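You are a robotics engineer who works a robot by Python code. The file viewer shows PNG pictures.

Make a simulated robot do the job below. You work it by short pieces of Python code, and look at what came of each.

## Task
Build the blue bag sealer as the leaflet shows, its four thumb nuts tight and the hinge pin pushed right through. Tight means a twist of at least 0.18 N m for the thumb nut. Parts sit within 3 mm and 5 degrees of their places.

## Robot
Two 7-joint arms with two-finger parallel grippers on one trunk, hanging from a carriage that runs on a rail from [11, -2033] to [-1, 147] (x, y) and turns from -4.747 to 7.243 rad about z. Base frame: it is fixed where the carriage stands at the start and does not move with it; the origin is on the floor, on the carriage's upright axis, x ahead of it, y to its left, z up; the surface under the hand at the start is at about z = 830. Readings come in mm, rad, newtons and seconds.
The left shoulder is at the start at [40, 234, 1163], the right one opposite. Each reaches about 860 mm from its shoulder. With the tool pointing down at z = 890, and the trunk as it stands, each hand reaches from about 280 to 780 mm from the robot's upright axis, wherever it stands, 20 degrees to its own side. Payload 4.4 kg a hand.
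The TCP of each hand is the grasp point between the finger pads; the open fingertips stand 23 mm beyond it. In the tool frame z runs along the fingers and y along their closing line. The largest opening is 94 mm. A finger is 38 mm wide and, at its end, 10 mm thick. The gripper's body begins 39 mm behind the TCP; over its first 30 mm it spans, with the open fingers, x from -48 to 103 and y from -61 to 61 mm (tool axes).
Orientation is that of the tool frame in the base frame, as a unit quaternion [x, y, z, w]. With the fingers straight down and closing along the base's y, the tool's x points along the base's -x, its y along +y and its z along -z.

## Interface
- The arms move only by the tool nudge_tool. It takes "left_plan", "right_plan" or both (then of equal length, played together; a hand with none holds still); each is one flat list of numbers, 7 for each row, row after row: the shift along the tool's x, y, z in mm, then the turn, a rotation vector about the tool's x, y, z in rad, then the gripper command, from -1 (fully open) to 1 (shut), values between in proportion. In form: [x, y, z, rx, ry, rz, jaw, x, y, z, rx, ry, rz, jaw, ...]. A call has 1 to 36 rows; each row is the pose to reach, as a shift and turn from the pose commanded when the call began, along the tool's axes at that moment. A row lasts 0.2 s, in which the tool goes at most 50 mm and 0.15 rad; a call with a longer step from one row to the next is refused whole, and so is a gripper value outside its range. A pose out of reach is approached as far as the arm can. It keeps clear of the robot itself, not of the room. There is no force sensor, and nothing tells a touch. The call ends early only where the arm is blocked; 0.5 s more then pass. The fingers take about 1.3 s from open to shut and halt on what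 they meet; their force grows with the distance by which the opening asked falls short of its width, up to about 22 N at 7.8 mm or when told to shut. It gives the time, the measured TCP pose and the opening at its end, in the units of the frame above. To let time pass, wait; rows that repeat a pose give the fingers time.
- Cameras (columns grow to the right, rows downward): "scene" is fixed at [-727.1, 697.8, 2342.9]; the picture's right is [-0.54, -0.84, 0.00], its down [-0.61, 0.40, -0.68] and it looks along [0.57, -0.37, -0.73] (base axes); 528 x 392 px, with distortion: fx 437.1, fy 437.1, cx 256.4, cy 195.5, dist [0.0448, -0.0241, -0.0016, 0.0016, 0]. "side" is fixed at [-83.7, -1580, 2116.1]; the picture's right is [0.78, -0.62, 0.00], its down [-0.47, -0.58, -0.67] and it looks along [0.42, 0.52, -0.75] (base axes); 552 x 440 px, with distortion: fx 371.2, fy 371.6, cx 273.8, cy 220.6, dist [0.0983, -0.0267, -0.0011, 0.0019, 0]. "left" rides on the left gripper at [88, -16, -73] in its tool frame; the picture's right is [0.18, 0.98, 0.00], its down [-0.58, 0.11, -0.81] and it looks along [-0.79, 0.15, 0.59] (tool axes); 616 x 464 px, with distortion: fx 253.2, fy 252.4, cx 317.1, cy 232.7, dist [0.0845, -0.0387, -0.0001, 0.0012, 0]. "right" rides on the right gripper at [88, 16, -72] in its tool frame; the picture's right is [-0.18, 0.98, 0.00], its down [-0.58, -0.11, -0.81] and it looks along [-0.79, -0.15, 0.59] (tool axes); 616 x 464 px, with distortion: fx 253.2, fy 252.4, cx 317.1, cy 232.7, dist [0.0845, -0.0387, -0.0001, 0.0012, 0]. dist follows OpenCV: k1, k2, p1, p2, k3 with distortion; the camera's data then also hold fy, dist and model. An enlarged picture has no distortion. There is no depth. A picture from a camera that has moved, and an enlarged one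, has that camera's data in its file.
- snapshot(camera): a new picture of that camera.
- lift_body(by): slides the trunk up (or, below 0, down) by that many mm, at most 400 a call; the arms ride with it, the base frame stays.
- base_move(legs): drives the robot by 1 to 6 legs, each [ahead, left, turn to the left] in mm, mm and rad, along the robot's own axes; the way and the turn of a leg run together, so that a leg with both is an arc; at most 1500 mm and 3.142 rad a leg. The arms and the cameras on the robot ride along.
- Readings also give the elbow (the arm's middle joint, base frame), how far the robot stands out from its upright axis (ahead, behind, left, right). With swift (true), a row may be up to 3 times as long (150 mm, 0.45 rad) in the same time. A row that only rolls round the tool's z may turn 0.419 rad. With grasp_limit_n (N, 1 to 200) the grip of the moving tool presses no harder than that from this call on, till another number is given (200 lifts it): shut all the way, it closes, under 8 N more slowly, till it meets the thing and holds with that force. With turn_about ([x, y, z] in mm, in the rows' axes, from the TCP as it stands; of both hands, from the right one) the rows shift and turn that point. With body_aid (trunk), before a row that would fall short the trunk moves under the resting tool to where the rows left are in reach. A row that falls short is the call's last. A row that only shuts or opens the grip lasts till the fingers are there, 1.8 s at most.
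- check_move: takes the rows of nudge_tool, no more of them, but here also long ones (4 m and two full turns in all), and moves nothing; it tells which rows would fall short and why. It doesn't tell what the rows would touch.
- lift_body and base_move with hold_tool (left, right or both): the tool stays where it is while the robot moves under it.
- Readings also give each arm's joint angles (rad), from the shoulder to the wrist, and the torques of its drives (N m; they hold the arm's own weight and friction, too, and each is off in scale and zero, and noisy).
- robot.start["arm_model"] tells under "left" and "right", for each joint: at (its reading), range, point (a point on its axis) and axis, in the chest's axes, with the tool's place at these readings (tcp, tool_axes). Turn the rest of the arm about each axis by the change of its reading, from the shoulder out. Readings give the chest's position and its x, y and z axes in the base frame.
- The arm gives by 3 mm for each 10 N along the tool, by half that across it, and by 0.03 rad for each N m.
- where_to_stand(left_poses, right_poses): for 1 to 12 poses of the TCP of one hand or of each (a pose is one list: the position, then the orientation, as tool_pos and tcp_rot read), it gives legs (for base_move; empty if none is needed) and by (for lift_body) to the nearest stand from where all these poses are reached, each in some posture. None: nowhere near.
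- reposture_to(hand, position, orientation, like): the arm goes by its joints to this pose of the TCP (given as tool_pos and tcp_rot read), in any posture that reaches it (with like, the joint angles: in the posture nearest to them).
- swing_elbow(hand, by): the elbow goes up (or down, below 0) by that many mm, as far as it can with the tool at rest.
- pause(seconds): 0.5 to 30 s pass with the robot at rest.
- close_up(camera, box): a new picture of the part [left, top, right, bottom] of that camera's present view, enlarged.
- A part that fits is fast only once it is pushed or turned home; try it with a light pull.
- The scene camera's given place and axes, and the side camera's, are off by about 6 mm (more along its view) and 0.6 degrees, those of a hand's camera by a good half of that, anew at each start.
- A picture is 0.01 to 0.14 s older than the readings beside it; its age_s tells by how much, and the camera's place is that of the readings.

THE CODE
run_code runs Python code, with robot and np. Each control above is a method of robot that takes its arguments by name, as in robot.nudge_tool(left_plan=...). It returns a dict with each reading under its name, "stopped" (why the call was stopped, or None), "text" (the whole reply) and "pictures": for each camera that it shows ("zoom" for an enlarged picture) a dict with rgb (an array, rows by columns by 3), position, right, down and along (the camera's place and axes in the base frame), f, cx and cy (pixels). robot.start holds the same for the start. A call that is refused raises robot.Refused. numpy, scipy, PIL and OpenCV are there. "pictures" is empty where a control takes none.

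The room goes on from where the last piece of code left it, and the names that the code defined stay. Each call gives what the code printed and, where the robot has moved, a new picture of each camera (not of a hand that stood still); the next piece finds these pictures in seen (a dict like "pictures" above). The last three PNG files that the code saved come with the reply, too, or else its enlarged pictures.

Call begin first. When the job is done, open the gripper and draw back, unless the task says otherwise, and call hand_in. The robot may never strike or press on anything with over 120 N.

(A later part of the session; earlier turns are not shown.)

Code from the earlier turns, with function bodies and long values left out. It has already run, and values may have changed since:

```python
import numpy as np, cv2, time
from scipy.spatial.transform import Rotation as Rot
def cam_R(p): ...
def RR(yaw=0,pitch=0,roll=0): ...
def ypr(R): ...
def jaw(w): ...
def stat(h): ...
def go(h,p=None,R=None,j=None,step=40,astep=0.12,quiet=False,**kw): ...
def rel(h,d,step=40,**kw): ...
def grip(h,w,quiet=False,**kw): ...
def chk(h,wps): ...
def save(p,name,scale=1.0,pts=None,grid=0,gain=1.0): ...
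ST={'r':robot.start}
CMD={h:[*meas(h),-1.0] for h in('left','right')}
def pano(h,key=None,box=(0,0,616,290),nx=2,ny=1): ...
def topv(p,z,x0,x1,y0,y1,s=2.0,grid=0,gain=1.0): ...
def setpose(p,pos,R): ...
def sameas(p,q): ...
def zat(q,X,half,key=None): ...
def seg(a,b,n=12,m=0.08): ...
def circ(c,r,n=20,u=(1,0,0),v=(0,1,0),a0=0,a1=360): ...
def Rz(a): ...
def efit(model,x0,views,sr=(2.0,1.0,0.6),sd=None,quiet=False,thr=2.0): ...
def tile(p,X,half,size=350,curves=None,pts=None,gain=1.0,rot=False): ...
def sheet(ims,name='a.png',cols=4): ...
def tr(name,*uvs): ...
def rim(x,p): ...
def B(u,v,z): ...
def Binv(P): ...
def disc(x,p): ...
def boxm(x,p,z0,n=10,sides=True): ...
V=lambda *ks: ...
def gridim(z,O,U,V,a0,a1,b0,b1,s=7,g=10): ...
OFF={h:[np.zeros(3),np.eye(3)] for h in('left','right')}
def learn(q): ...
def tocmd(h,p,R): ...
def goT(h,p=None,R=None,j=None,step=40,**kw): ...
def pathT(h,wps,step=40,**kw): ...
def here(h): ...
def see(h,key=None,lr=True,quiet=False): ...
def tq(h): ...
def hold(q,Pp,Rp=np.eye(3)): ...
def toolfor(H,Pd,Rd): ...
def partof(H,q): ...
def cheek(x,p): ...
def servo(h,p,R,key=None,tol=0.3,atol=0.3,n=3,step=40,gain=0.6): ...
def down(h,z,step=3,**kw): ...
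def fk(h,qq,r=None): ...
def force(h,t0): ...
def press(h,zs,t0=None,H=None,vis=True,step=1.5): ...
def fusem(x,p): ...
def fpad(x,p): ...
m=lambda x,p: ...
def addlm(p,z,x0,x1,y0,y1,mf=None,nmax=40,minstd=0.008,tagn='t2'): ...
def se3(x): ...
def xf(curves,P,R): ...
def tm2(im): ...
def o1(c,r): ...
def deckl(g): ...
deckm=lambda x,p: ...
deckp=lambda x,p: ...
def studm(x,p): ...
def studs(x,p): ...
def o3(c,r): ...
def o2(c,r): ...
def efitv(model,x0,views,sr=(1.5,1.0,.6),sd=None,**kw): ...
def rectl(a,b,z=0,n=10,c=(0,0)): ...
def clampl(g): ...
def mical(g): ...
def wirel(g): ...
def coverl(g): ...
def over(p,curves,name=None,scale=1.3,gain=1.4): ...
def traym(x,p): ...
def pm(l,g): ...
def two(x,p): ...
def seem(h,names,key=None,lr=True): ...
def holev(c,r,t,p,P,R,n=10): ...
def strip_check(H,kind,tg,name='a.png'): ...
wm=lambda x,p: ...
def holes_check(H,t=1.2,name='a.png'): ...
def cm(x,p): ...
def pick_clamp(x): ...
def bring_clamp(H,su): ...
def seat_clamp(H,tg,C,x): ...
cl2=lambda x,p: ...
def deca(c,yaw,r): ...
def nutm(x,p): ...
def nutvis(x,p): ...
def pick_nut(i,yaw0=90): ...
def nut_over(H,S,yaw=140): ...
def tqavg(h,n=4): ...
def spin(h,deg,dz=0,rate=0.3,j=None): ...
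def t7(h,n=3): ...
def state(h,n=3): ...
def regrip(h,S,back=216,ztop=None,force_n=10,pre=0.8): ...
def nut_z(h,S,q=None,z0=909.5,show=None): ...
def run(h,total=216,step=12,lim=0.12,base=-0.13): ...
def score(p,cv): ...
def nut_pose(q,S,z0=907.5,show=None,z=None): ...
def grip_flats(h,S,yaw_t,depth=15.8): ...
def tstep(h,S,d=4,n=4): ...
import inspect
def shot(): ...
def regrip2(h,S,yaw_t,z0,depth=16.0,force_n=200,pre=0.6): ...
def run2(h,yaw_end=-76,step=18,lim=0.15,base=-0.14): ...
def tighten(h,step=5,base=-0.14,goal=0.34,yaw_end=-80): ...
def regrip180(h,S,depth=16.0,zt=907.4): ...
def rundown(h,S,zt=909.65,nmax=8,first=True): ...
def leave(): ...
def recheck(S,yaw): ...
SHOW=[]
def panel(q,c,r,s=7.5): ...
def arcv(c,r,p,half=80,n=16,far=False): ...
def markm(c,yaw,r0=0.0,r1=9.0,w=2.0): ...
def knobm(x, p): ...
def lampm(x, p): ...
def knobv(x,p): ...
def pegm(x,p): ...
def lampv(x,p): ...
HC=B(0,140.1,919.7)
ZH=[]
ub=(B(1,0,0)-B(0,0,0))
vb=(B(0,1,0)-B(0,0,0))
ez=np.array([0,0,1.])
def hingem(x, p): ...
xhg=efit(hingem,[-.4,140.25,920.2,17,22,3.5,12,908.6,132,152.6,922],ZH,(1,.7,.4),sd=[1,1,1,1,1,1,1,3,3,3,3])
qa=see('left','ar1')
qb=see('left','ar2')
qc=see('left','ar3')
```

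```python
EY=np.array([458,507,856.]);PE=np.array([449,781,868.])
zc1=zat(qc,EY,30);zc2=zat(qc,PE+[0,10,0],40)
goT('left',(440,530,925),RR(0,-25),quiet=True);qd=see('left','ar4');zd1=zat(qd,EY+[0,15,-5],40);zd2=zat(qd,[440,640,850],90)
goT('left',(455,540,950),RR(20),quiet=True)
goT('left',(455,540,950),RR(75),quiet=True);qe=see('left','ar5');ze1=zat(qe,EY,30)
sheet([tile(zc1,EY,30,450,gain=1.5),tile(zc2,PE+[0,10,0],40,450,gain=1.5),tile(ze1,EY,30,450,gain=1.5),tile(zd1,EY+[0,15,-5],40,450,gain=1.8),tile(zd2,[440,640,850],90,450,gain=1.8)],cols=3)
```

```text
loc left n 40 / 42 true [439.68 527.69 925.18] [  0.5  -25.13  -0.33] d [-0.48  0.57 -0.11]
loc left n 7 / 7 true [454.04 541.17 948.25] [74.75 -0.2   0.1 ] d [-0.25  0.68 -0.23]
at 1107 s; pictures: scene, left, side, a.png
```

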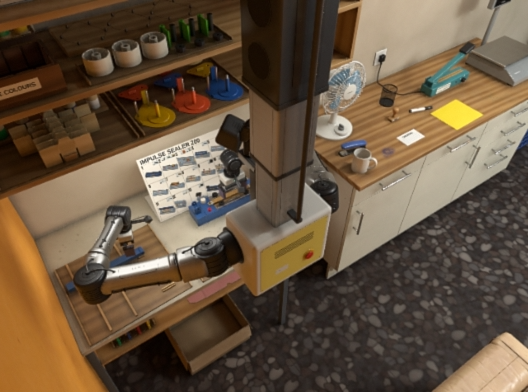

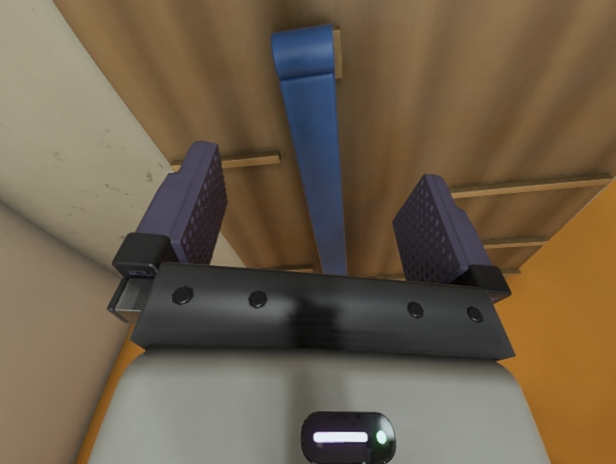

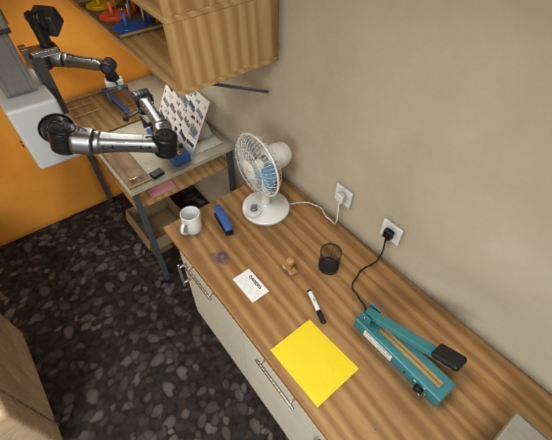

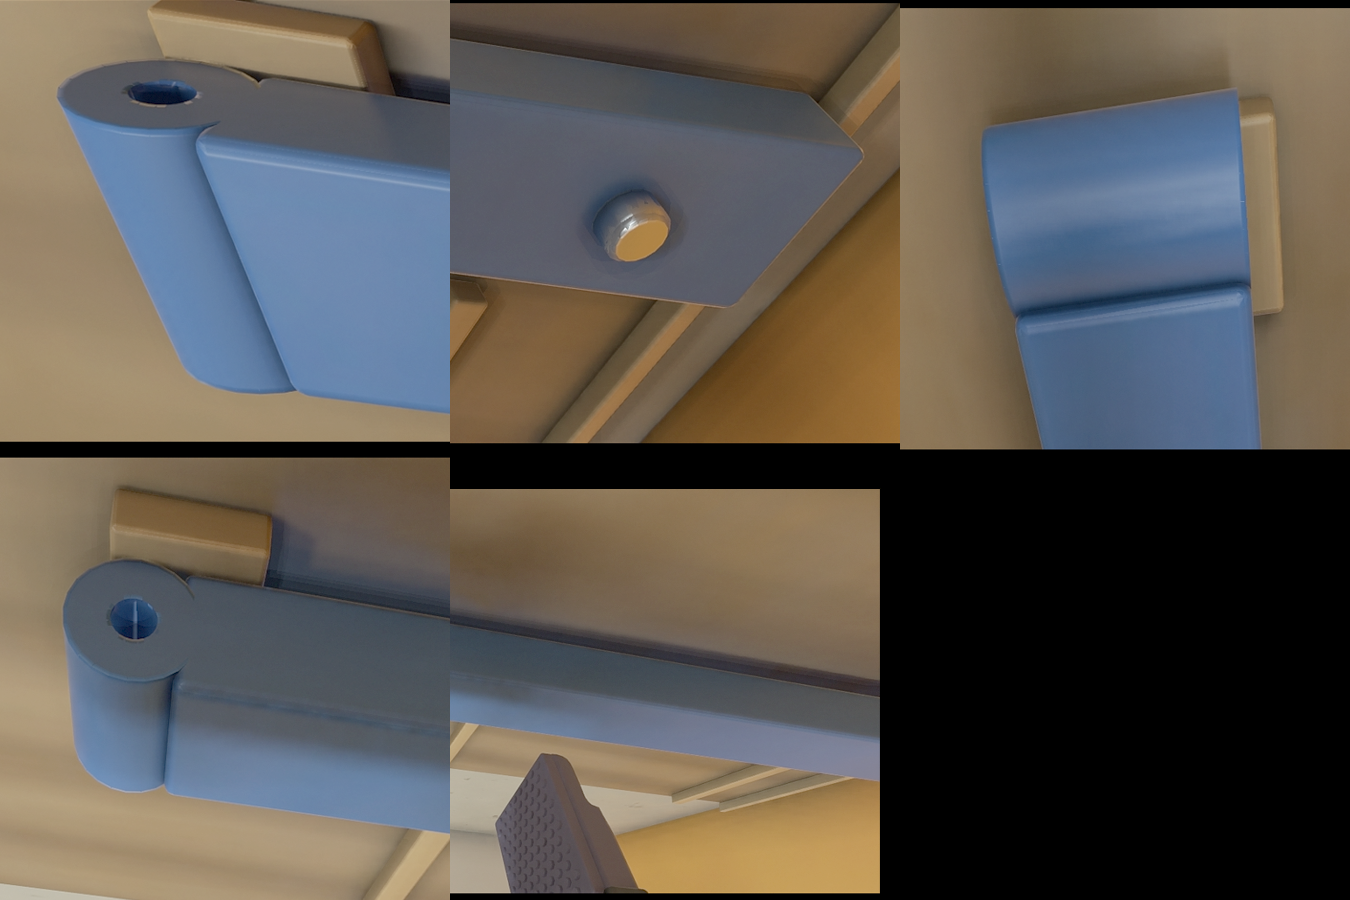

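```python
hole=tr('a.png',(163,92),(134,619));print(hole)
ex=np.array([1.,0,0]);ey=np.array([0,1.,0])
def arml(g,kind):
    hw,zt,zb,L,re,rh,Lp,hp,rp=g
    Cc=lambda s,r,a0=0,a1=360,n=16:circ((s*hw,0,0),r,n,ey,ez,a0,a1)
    long=lambda x,z,a,b,n=12:seg((x,a,z),(x,b,z),n)
    if kind=='eye': return [Cc(-1,rh),Cc(-1,re,60,300),long(-hw+.3,zb+.3,12,35,8),long(hw-.3,zt-.3,12,35,8),Cc(1,re,70,140,8)]
    if kind=='end': return [long(-hw+.3,zb+.3,L-60,L),long(hw-.3,zt-.3,L-60,L),seg((-hw,L-.3,zt-.3),(hw,L-.3,zt-.3)),seg((-hw+.3,L-.3,zb),(-hw+.3,L-.3,zt),6),circ((0,Lp,zt+hp),rp-1,14),circ((0,Lp,zt),rp,10,a0=170,a1=310)]
    if kind=='side': return [long(-hw+.3,zb+.3,15,L-20,30),long(hw-.3,zt-.3,15,L-20,30)]
    if kind=='top': return [Cc(-1,re,70,170,8),Cc(1,re,70,170,8),long(-hw+.3,zt-.3,12,35,8),long(hw-.3,zt-.3,12,35,8)]
    if kind=='top2': return [long(-hw+.3,zt-.3,20,200,20),long(hw-.3,zt-.3,20,200,20)]
VW=[zc1,zc2,zd1,qc,qb,ze1,qe];KD=['eye','end','eye','side','side','top','top2']
def armm(x,p):
    k=KD[[id(v) for v in VW].index(id(p))];return xf(arml(x[6:],k),*se3(x[:6]))
x0=[hole[0][0]+16,hole[0][1]+.5,hole[0][2],1.9,0,0, 16,10,-10,308,11.5,3.5,274,8,5]
xa=efit(armm,x0,VW,(3,2,1.2,.7,.5),sd=[3,3,3,1,.3,1, 1,2,2,4,1,.5,4,2,1])
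sheet([tile(zc1,EY,30,450,armm(xa,zc1),gain=1.5),tile(zc2,PE+[0,10,0],40,450,armm(xa,zc2),gain=1.5),tile(ze1,EY,30,450,armm(xa,ze1),gain=1.5),tile(zd1,EY+[0,15,-5],40,450,armm(xa,zd1),gain=1.8),tile(qc,[450,650,860],150,450,armm(xa,qc),gain=1.8),tile(qe,[450,600,860],100,450,armm(xa,qe),gain=1.8)],'b.png',cols=3)
```

```text
(array([442.99, 505.53, 855.83]), [0.09, 0.09])
fit [458.12 506.09 856.42   1.96   0.02   0.05  16.03  10.69  -9.76 308.87  10.85   3.63 274.98   8.32   4.66] n 331 med 0.09 inl 0.86
at 1107 s; pictures: b.png
```

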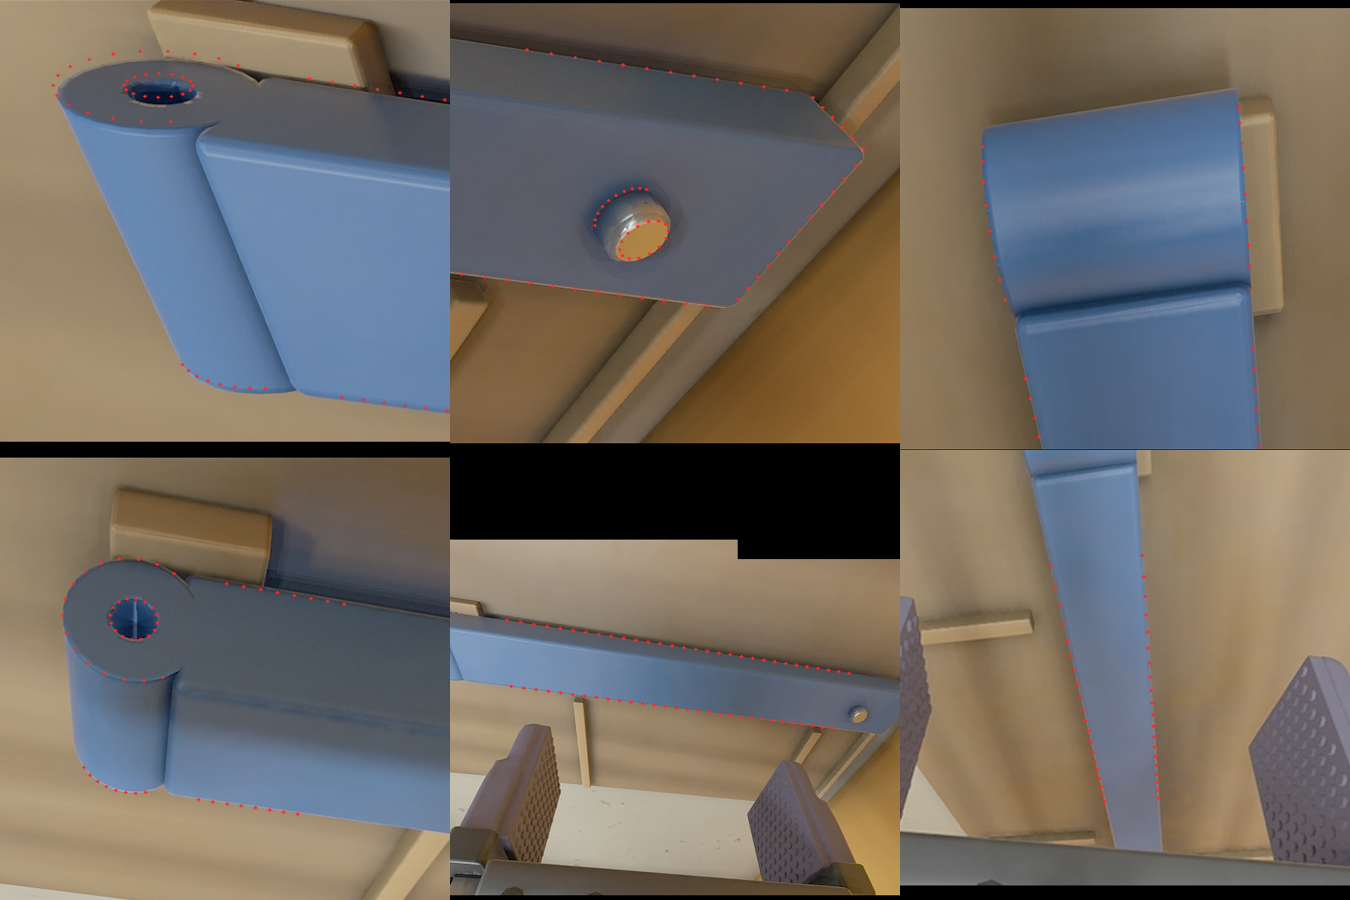

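```python
GA=np.array([16.0,10.0,-10.0,309,11.0,3.5,275,8.3,4.7])
PA=np.array([458.4,505.9,855.8]);RA=Rz(1.96)
Pg=PA+RA@[0,152,14.5];print(Pg)
chk('left',[(Pg+[0,0,80],RR(91.96)),(Pg,RR(91.96))])
print({k:v for k,v in ST['r'].items() if 'allow' in k})
r=robot.where_to_stand(left_poses=[list(Pg)+list(Rot.from_matrix(RR(91.96)).as_quat()),[497,61,935]+list(Rot.from_matrix(RR(-91)).as_quat())]);print(r['text'])
```

```text
[453.2  657.81 870.3 ]
every row is in reach
{"left joints allow a turn about the tool's z of": [4.887, -1.047]}
legs: [[0.0, 0.0, -0.262]]
by: 0.0
at 1107 s; pictures: scene, side
```

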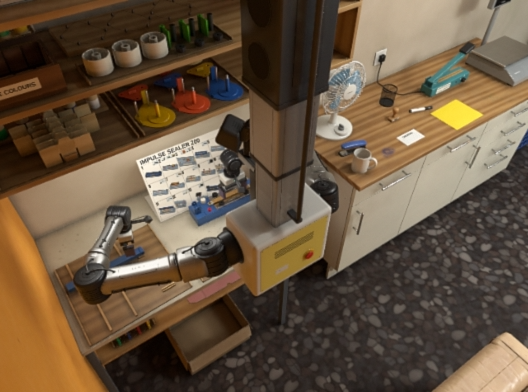

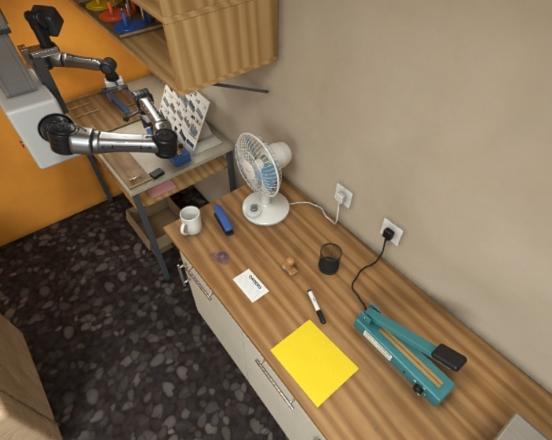

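```python
chk('right',[((335,40,965),RR(38,-15))])
goT('right',(335,40,965),RR(38,-15),jaw(94))
Rg=RR(91.96)
goT('left',Pg+[0,0,80],Rg,jaw(52),quiet=True)
q=servo('left',Pg+[0,0,45],Rg,n=2,step=15)
VW=[q];KD=['top3']
_arml=arml
def arml2(g,kind):
    hw,zt=g[0],g[1]
    if kind=='top3': return [seg((s*(hw-.3),85,zt-.3),(s*(hw-.3),250,zt-.3),24) for s in(-1,1)]
    if kind=='top4': return [seg((s*(hw-.3),85,zt-.3),(s*(hw-.3),135,zt-.3),24) for s in(-1,1)]
    return _arml(g,kind)
x=efit(lambda x,p:xf(arml2(GA,'top3'),*se3(x)),np.r_[PA,1.96,0,0],[q],(2,1.2,.7,.5),sd=[2,.01,.5,1,.01,.01])
over(q,xf(arml2(GA,'top3'),*se3(x)),'a.png',scale=1.0)
```

```text
every row is in reach
right p [334.8  39.6 965.7] ypr [ 38.22 -14.94   0.3 ] err [0.22 0.38 0.17] rot [ 0.09  0.15 -0.07] w 94.2 q [ 1.25  0.69 -1.52  2.47  1.06 -1.54  1.08] elb [ 334. -314. 1098.]
 servo left n 5 err [-0.14 -0.16  0.11] [ 0.07 -0.04  0.  ]
fit [458.78 505.9  855.81   1.99   0.     0.  ] n 48 med 0.341 inl 0.5
at 1111 s; pictures: scene, right, left, side, a.png
```

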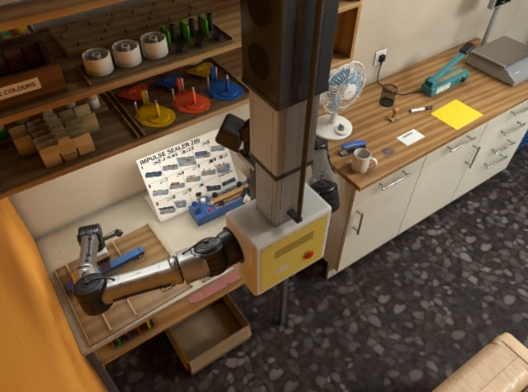

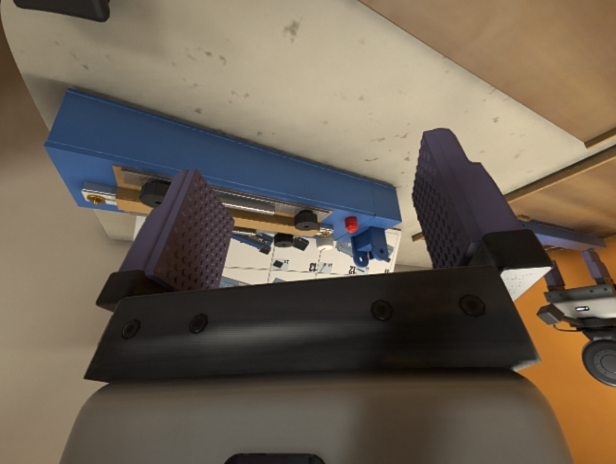

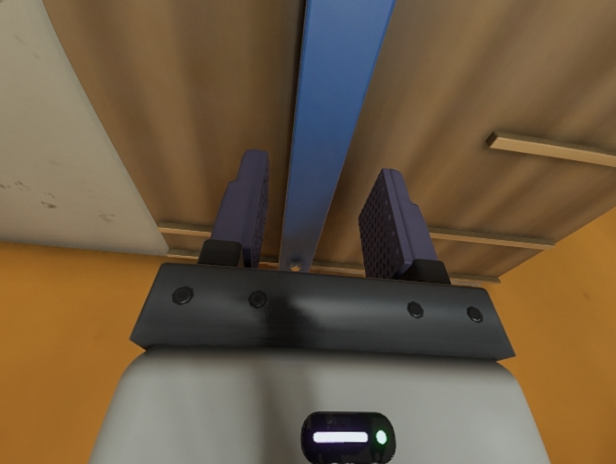

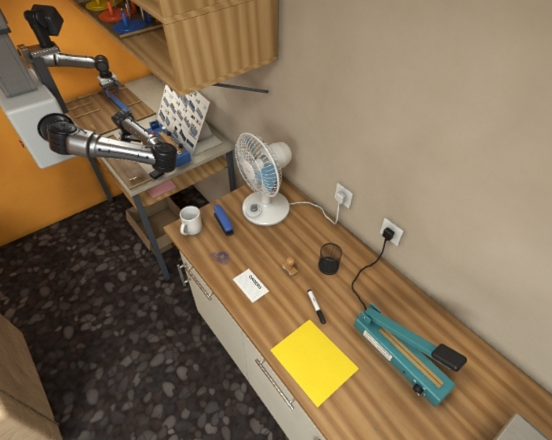

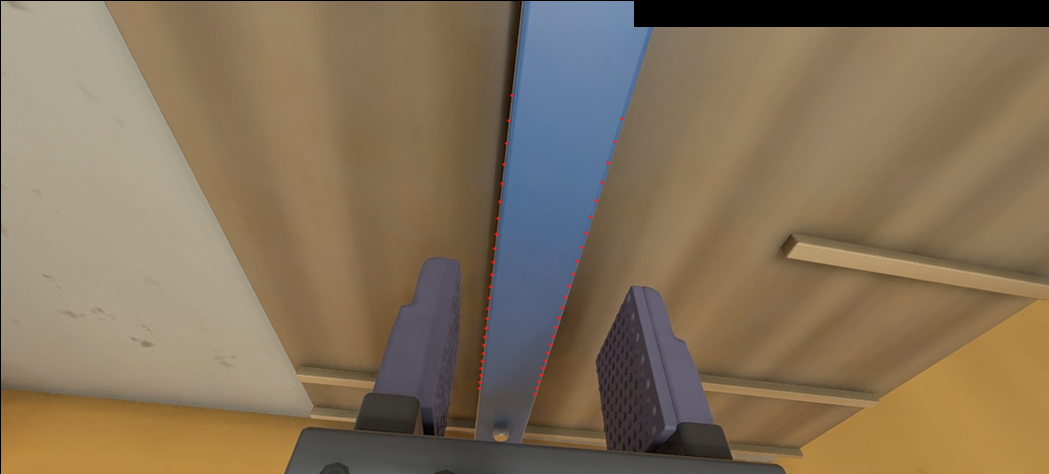

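```python
Pg=Pg+[.3,0,0]
goT('left',Pg+[0,0,8],Rg,step=10,quiet=True)
q=see('left');e=q['true'][0]-Pg;print(e)
rel('left',-e*[.7,.7,.9],step=3,quiet=True)
t0=tq('left')
grip('left',None,grasp_limit_n=200)
qg=see('left','ag')
f4=lambda x,p:xf(arml2(GA,'top4'),*se3(x))
xg=efit(f4,np.r_[PA+[.3,0,0],1.96,0,0],[qg],(2,1.2,.7,.5),sd=[2,.01,.5,1,.01,.01])
rel('left',(0,0,8),step=3,quiet=True);rel('left',(0,0,22),step=8,quiet=True)
print('F',force('left',t0))
qh=sameas(pano('left'),qg)
xh=efit(f4,xg,[qh],(2,1.2,.7,.5),sd=[2,.01,.5,1,.01,1])
qr=see('right');zr=zat(qr,[455,640,880],190)
save(np.vstack([cv2.resize(over(qg,f4(xg,qg),scale=1),(1000,450)),cv2.resize(over(qh,f4(xg,qh),scale=1),(1000,450))]),'a.png')
save(zr,'b.png')
```

```text
loc left n 3 / 3 true [453.47 658.24 877.73] [91.98 -0.07 -0.09] d [-0.69  0.76  0.17]
[-0.03  0.43  7.43]
left p [453.6 657.5 871.5] ypr [91.94 -0.08 -0.08] err [ 0.07 -0.04  0.49] rot [ 0.08  0.17 -0.04] w 32.0 q [ 1.17  1.31 -1.53  1.62  1.44 -1.23  1.94] elb [ 152.  729. 1145.]
loc left n 0 / 1 true [453.69 657.48 871.82] [91.9  -0.09 -0.06] d [0. 0. 0.]
fit [458.96 505.9  856.06   2.24   0.     0.  ] n 46 med 0.439 inl 0.09
F [-0.64 -0.43  3.74]
fit [458.89 505.9  856.28   1.84   0.     1.24] n 48 med 0.039 inl 0.92
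loc right n 70 / 71 true [334.91  39.51 965.37] [ 38.22 -14.98   0.18] d [ 0.43 -0.24  0.11]
at 1117 s; pictures: scene, left, side, a.png, b.png
```

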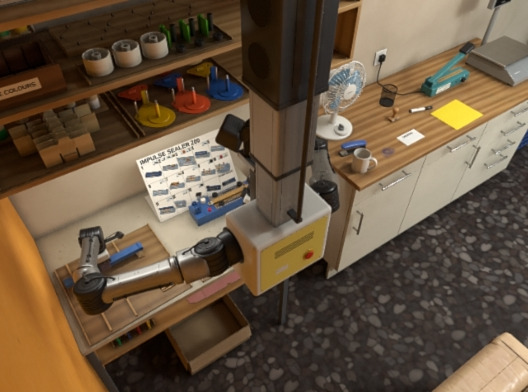

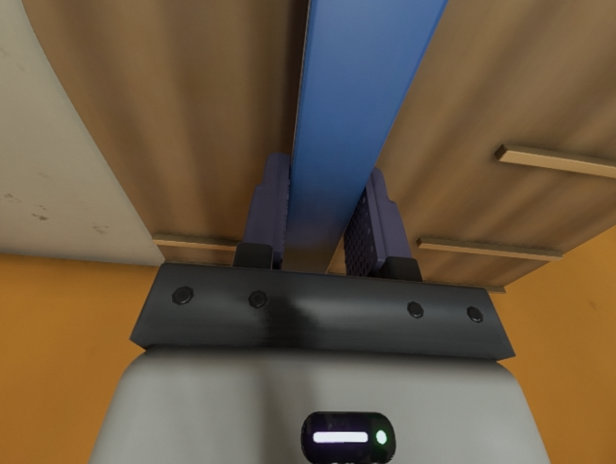

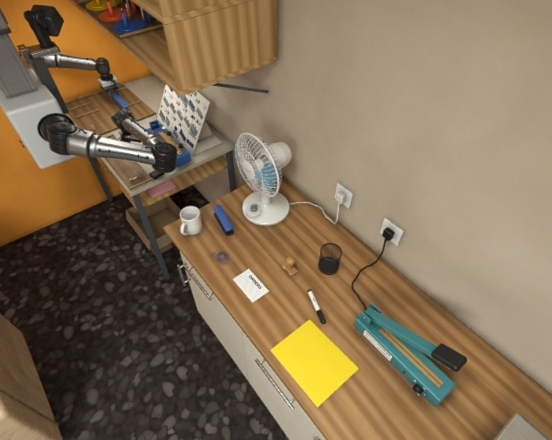

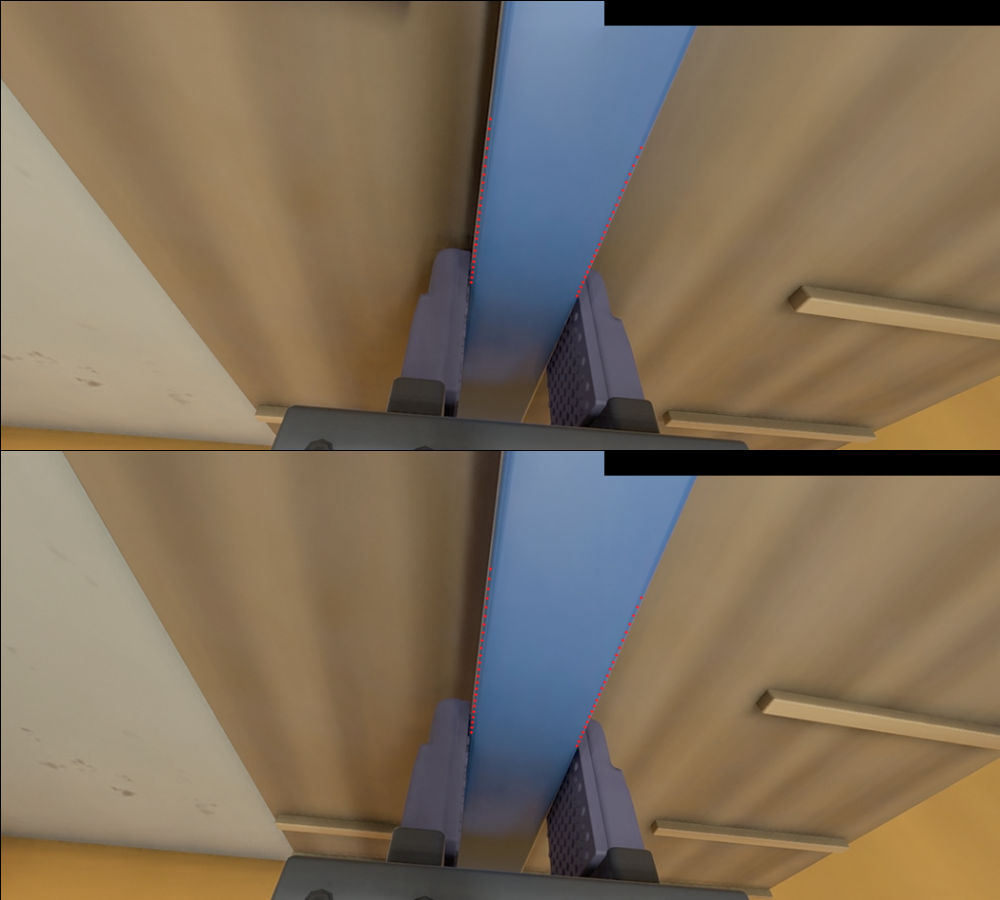

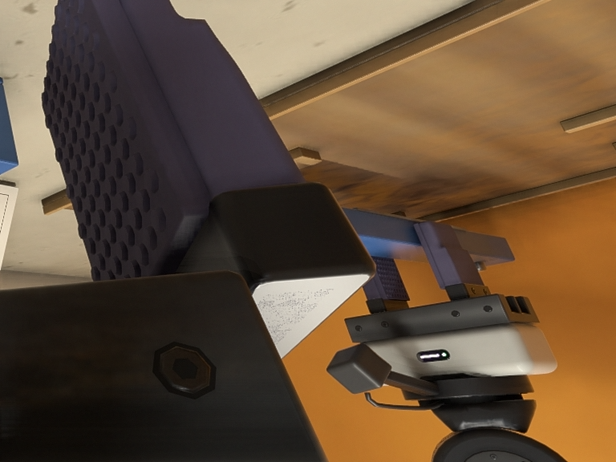

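```python
Ha=hold(qg,np.array([458.9,505.9,855.9]),Rz(1.93));print(Ha)
down('left',1000,step=20,quiet=True)
goT('left',(445,560,1000),None,step=25,quiet=True)
spin('left',183,rate=.12)
stat('left')
AXH=B(-0.3,140.25,919.9);RAf=Rz(180-1.075)
Pt,Rt=toolfor(Ha,AXH,RAf);print(Pt,ypr(Rt))
chk('left',[((470,300,1000),Rt),(Pt+[0,0,65],Rt),(Pt,Rt)])
qh2=sameas(pano('left'),qg);save(over(qh2,f4(xg,qh2),scale=1),'a.png')
```

```text
(array([151.7 ,  -0.18,  15.67]), array([[-0., -1., -0.],
       [-1.,  0., -0.],
       [ 0.,  0., -1.]]))
left p [444.8 559.8 999.6] ypr [-90.97   0.     0.16] err [-0.05 -0.26  0.41] rot [-0.01  0.09  0.04] w 32.0 q [ 1.24  1.3  -1.27  1.95  1.48 -1.58 -0.96] elb [ 164.  726. 1162.]
[496.72  61.52 935.82] [-91.11  -0.09  -0.06]
every row is in reach
at 1126 s; pictures: scene, left, side, a.png
```

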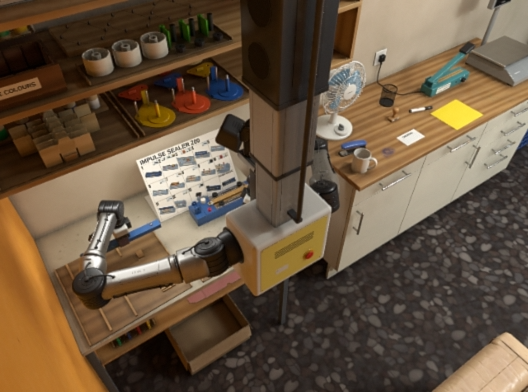

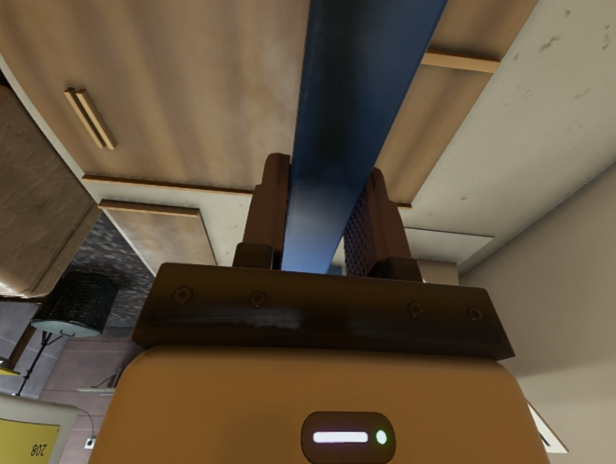

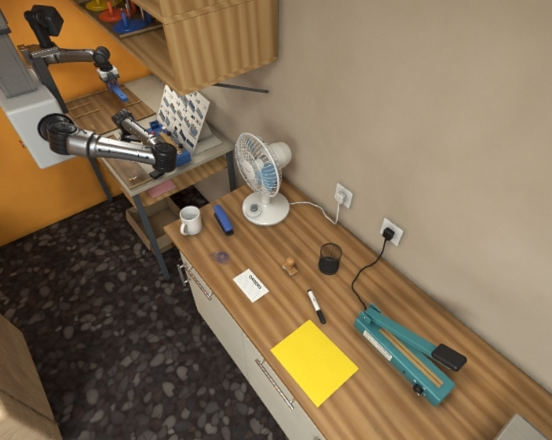

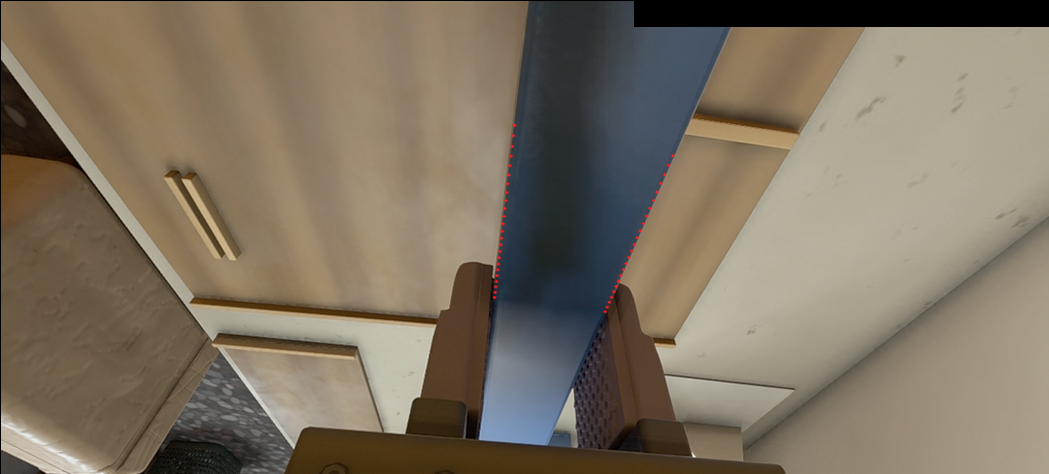

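```python
pathT('left',[((490,380,1000),Rt,None,30),(Pt+[0,0,64],Rt,None,30),(Pt+[0,0,40],Rt,None,10)])
ql=servo('left',Pt+[0,0,28],Rt,n=3,step=5,atol=.2)
qr=see('right');zr=zat(qr,AXH+[0,0,14],42);zr2=zat(qr,AXH+[-5,-280,28],45)
P,R=partof(Ha,ql);print(P,Rot.from_matrix(R).as_euler('ZYX',degrees=True))
def eyev(g):
    hw,zt,zb,L,re,rh=g[:6];Cc=lambda s,r,a0=0,a1=360,n=16:circ((s*hw,0,0),r,n,ey,ez,a0,a1)
    return [Cc(1,rh),Cc(1,re,60,300),seg((hw-.3,12,zb+.3),(hw-.3,40,zb+.3),8),seg((-hw+.3,12,zt-.3),(-hw+.3,40,zt-.3),8),Cc(-1,re,70,120,6)]
def hingev(x):
    u0,v0,z0,hi,ho,rh,rc=x[:7];C=lambda u,r,a0=0,a1=360,n=14:circ(B(u0+u,v0,z0),r,n,vb,ez,a0,a1)
    return [C(-ho,rh),C(-ho,rc,-10,170),C(hi,rh),C(hi,rc,90,190)]
sheet([tile(zr,AXH+[0,0,14],42,700,xf(eyev(GA),P,R)+hingev(xhg),gain=1.5),tile(zr2,AXH+[-5,-280,28],45,700,xf([seg((16,250,-10),(16,309,-10)),seg((16,309,-10),(16,309,10)),seg((16,250,10),(16,309,10))],P,R),gain=1.5)])
```

```text
left p [496.9  60.4 977.6] ypr [-90.65   0.     0.  ] err [ 0.33 -1.18  2.59] rot [0.19 0.13 0.37] w 32.0 q [ 1.32  0.08 -1.41  1.5   1.31 -1.68 -0.21] elb [ 403.  374. 1112.]
 servo left n 33 err [ 0.57 -1.08  0.25] [ 0.15 -0.14  0.24]
 servo left n 34 err [-0.71 -0.45  0.62] [-0.36  0.09 -0.35]
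 servo left n 31 err [ 0.04 -0.31 -0.47] [-0.09 -0.07 -0.08]
loc right n 53 / 54 true [334.89  39.77 965.26] [ 38.22 -15.     0.19] d [ 0.42 -0.28  0.06]
[499.74 212.83 947.19] [178.84   0.08   0.09]
at 1132 s; pictures: scene, left, side, a.png
```

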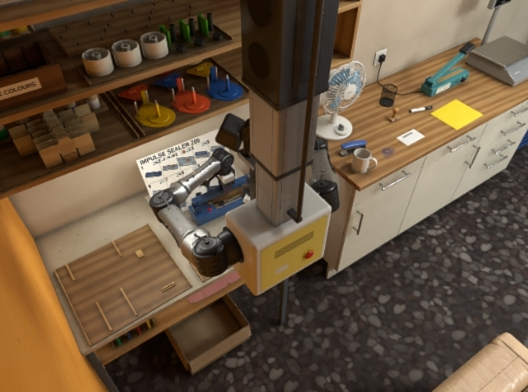

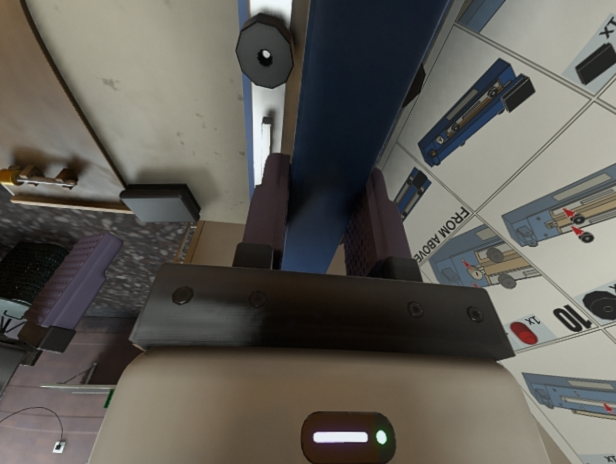

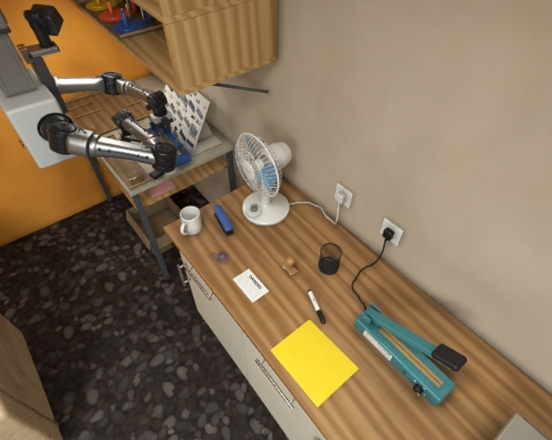

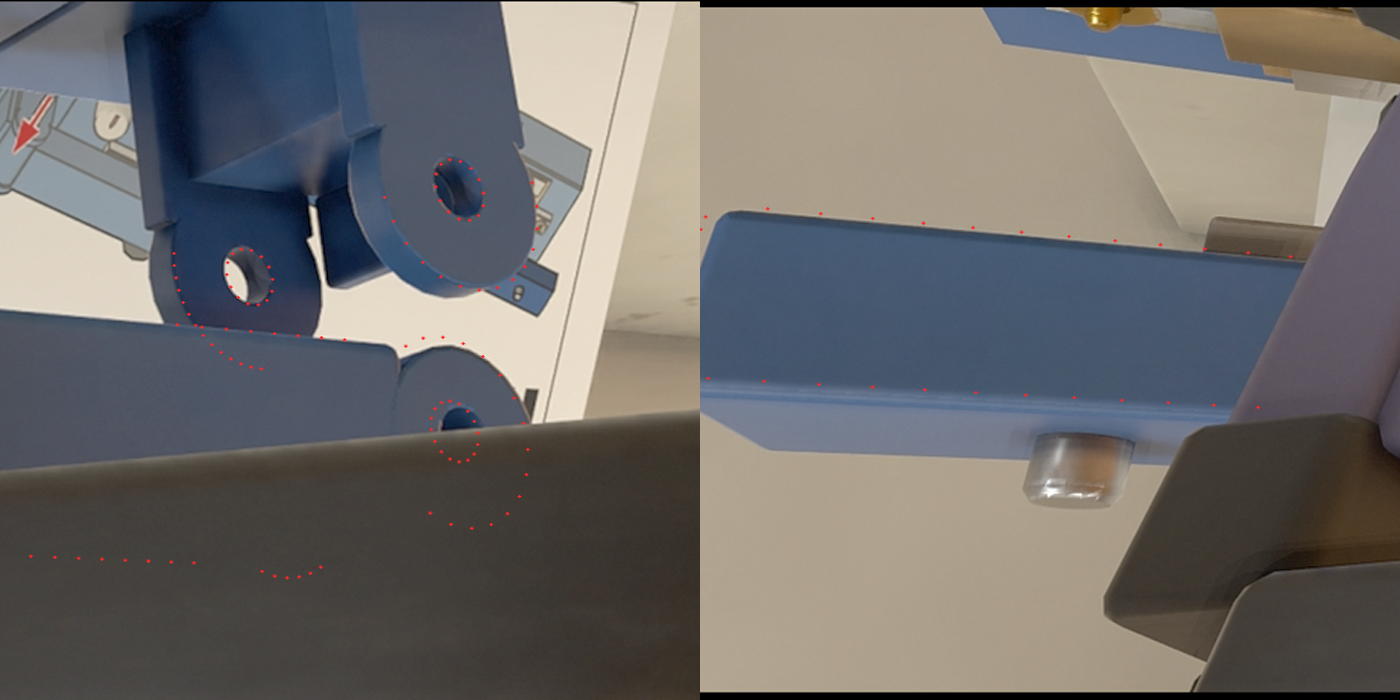

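```python
v1=(zr,zr2)
chk('right',[((345,120,975),RR(15,-15)),((350,200,970),RR(2,-15))])
pathT('right',[((345,120,975),RR(15,-15)),((350,200,970),RR(2,-15))],step=25)
qr=see('right');zs=zat(qr,AXH+[-10,0,14],42)
ql=see('left');P,R=partof(Ha,ql);print(P,Rot.from_matrix(R).as_euler('ZYX',degrees=True))
sheet([tile(zs,AXH+[-10,0,14],42,800,xf(eyev(GA),P,R)+hingev(xhg),gain=1.5)])
```

```text
every row is in reach
right p [350.4 199.2 969.8] ypr [  1.77 -15.06  -0.23] err [ 0.71 -0.25 -0.46] rot [-0.17 -0.02 -0.4 ] w 94.2 q [ 1.33  0.13 -1.57  2.1   1.1  -1.76  1.89] elb [ 404. -115. 1104.]
loc right n 64 / 64 true [350.24 200.06 970.06] [  1.91 -15.06  -0.28] d [-0.65  1.35 -0.09]
loc left n 33 / 33 true [496.9   61.54 964.11] [-91.19  -0.22   0.02] d [-0.32 -0.66  0.54]
[499.88 213.15 947.86] [178.84   0.08   0.13]
at 1134 s; pictures: scene, right, side, a.png
```

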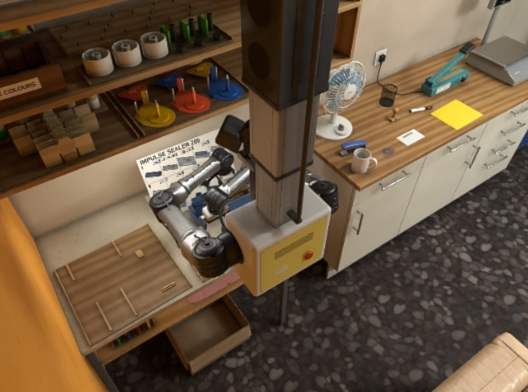

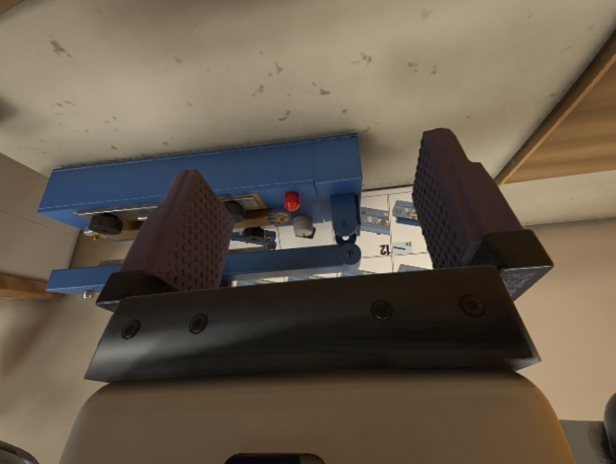

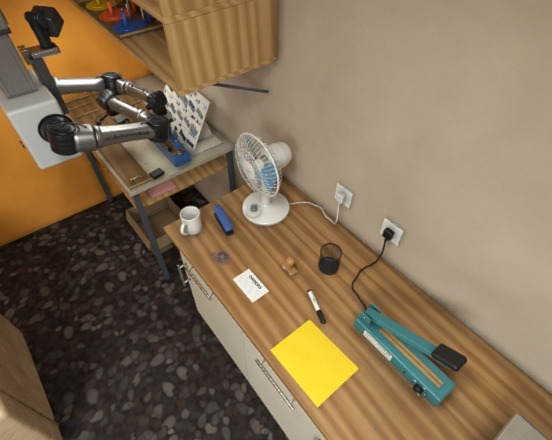

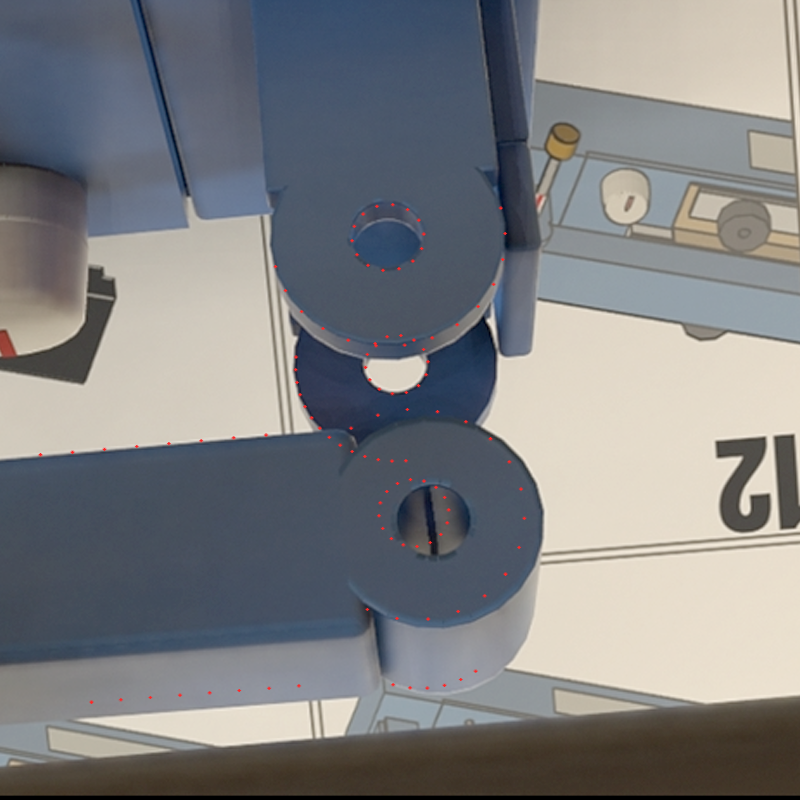

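```python
def fixview(z,curves,sr=(1.2,.7,.4)):
    "shift a view sideways so that the curves fit"
    Rc=cam_R(z);x=efit(lambda x,p:[(c[0]+Rc[:,:2]@x,c[1]) for c in curves],[0,0],[z],sr,sd=[1,1],quiet=True)
    print(' view shift',x);return setpose(z,z['position']-Rc[:,:2]@x,Rc)
hv=hingev(xhg)
zs_=fixview(zs,hv[:2]);zr_=fixview(v1[0],hv[:3])
P1=np.array([499.74,212.83,947.19]);P2=P.copy()
def em(x,p):
    Pp=(P2 if p is zs_ else P1)+x[:3];g=GA.copy();g[4]=x[3];c=eyev(g)
    if p is zr_: c=[circ((16,0,0),g[4],14,ey,ez,170,300),circ((16,0,0),3.5,10,ey,ez,220,320),c[2]]
    return xf(c,Pp,R)
xe=efit(em,[0,1.9,.8,11],[zs_,zr_],(1.5,1,.6,.4),sd=[2,2,2,.3])
sheet([tile(zs_,AXH+[-10,0,14],36,600,em(xe,zs_)+hv,gain=1.5),tile(zr_,AXH+[-10,0,14],36,600,em(xe,zr_)+hv,gain=1.5)])
```

```text
view shift [-0.12 -0.11]
 view shift [-0.25 -0.32]
fit [ 0.32  1.89  1.04 11.02] n 60 med 0.097 inl 0.95
at 1134 s; pictures: a.png
```

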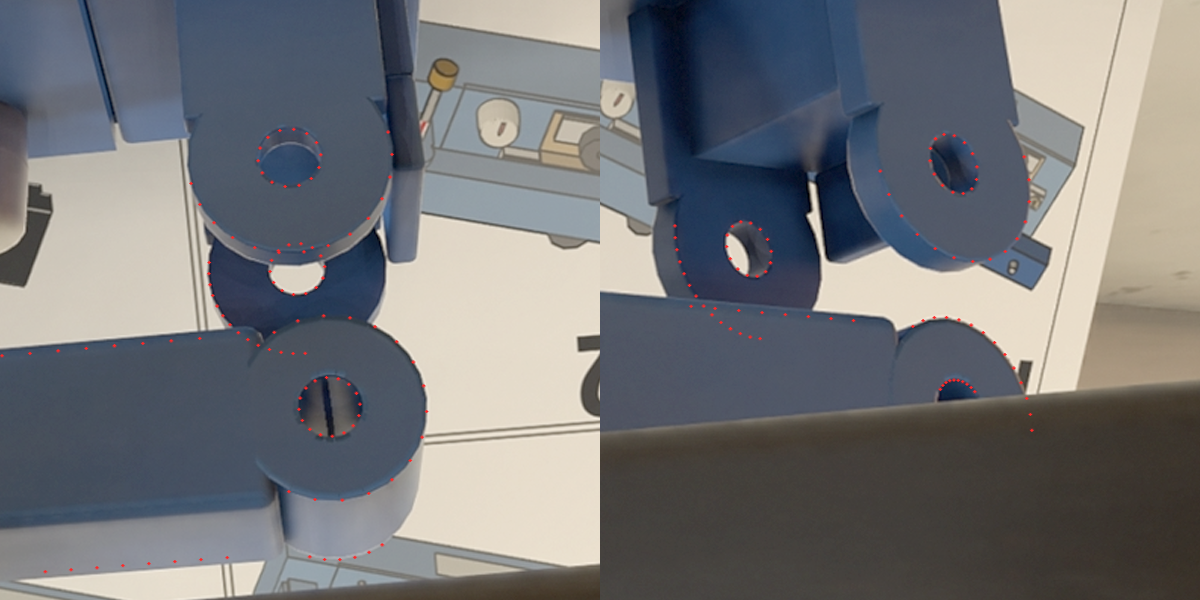

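```python
GA[1]=11;GA[2]=-11
Ha=hold(ql,P+xe[:3],R);print(Ha[0])
AXH=B(-0.45,140.2,920.0);Pt,Rt=toolfor(Ha,AXH,RAf);print(Pt,ypr(Rt))
def eye_state(h='left',zoom=True):
    ql=see('left',quiet=True);P,R=partof(Ha,ql);e=Binv(P)-[-.45,140.26,920.3];s='eye(left) %s ypr %s'%(e,Rot.from_matrix(R@RAf.T).as_euler('ZYX',degrees=True))
    if zoom:
        qr=see('right',quiet=True);z=zat(qr,(AXH+P)/2+[-10,0,0],36);SHOW.append(tile(z,(AXH+P)/2+[-10,0,0],34,450,xf(eyev(GA),P,R)+hv[:2],gain=1.5))
    print(s);return P,R,e
def eye_servo(dz,n=5,tol=.2):
    goT('left',Pt+[0,0,dz],Rt,step=3,quiet=True)
    for i in range(n):
        P,R,e=eye_state(zoom=False)
        if abs(e[0])<tol and abs(e[1])<.45: break
        rel('left',-.6*(ub*e[0]+vb*e[1]),quiet=True)
SHOW=[]
eye_servo(25.5)
eye_state()
rel('left',(0,0,-2.5),step=1.5,quiet=True);eye_state()
rel('left',(0,0,-2.5),step=1.5,quiet=True);eye_state()
sheet(SHOW)
```

```text
[153.59   0.1   14.62]
[496.26  59.58 934.88] [-91.11  -0.09  -0.06]
eye(left) [-0.81 -0.34 24.25] ypr [ 0.38 -0.1  -0.07]
eye(left) [-1.01 -0.16 24.15] ypr [ 0.44 -0.08 -0.08]
eye(left) [-0.99 -0.13 24.16] ypr [ 0.42 -0.07 -0.08]
eye(left) [ 0.26  0.28 25.03] ypr [ 0.39 -0.05 -0.12]
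eye(left) [ 0.29  0.26 25.11] ypr [ 0.4  -0.04 -0.08]
eye(left) [-0.44 -0.51 25.24] ypr [ 0.42 -0.06 -0.08]
eye(left) [ 0.2  -0.19 22.5 ] ypr [ 0.39 -0.07 -0.09]
eye(left) [-0.13 -0.36 20.05] ypr [ 0.41 -0.03 -0.1 ]
at 1139 s; pictures: scene, left, side, a.png
```

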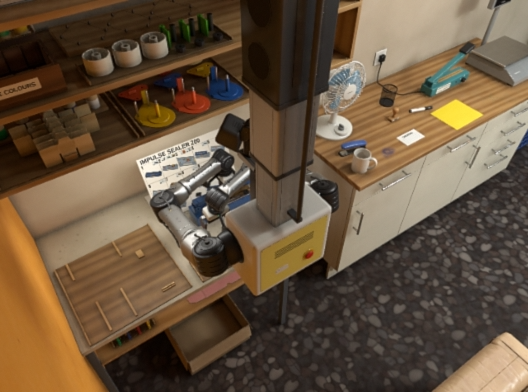

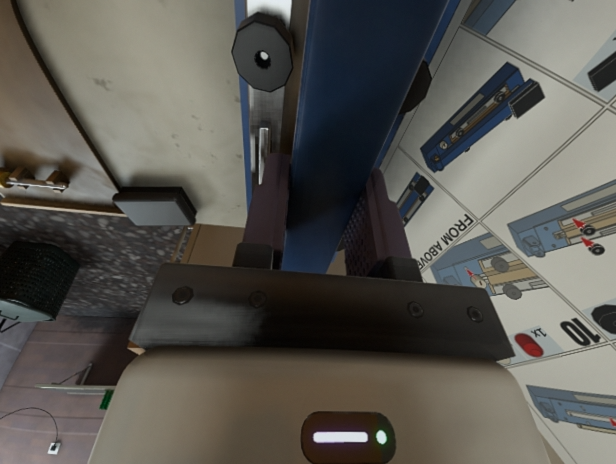

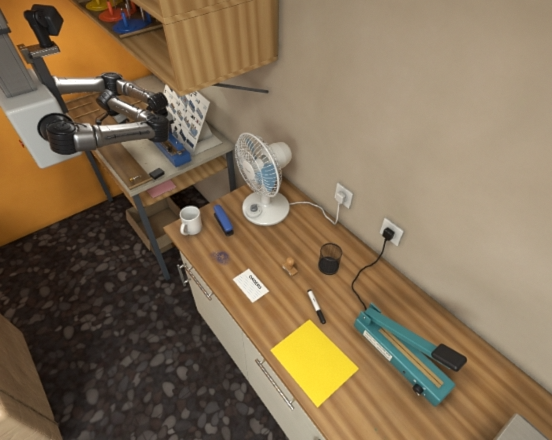

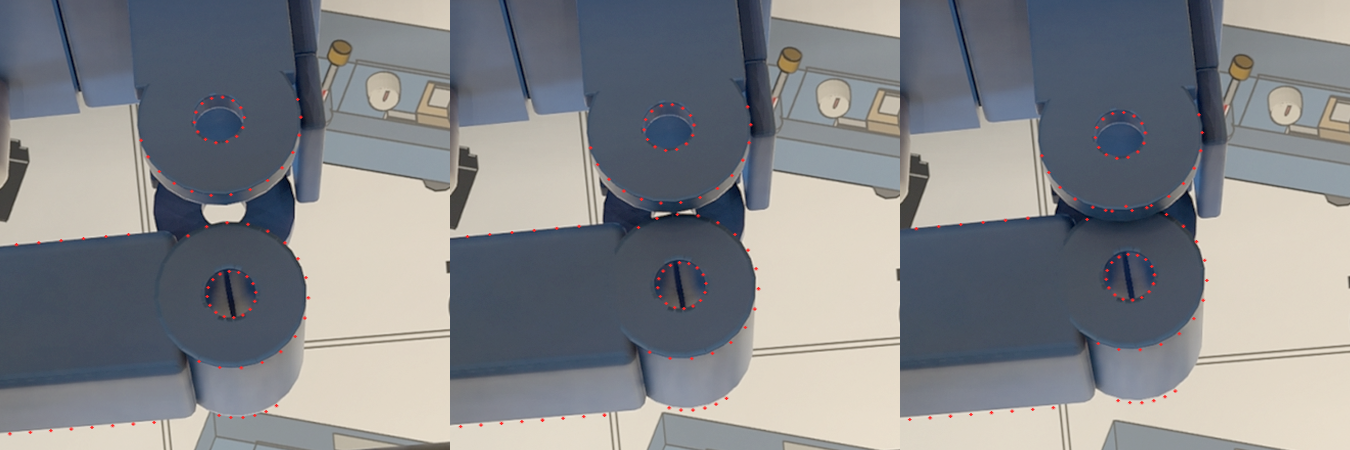

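```python
SHOW=[]
rel('left',(0,0,-4),step=2,quiet=True);P,R,e=eye_state(zoom=False)
# turn about the eye
dR=Rz(-0.4);pc=CMD['left'][0];Pc=P-OFF['left'][0]
go('left',Pc+dR@(pc-Pc)+[0,0,-4],dR@CMD['left'][1],step=2,quiet=True);P,R,e=eye_state()
t0=tq('left')
for dz in(4,3.5,2.5):
    rel('left',-.5*(ub*e[0]+vb*e[1])+[0,0,-dz],step=2,quiet=True);P,R,e=eye_state();print(force('left',t0))
sheet(SHOW)
```

```text
eye(left) [-0.4  -0.32 15.77] ypr [ 0.41 -0.06 -0.06]
eye(left) [ 0.48 -0.14 11.41] ypr [-0.18  0.05 -0.12]
eye(left) [-0.08 -0.08  7.74] ypr [-0.17  0.05 -0.13]
[ 0.36 -0.35 -0.81]
eye(left) [ 0.01 -0.31  4.03] ypr [-0.12  0.   -0.11]
[ 0.13 -0.78 -0.5 ]
eye(left) [-0.06 -0.24  1.65] ypr [-0.12 -0.02 -0.1 ]
[-0.04 -0.23  0.01]
at 1142 s; pictures: scene, left, side, a.png
```

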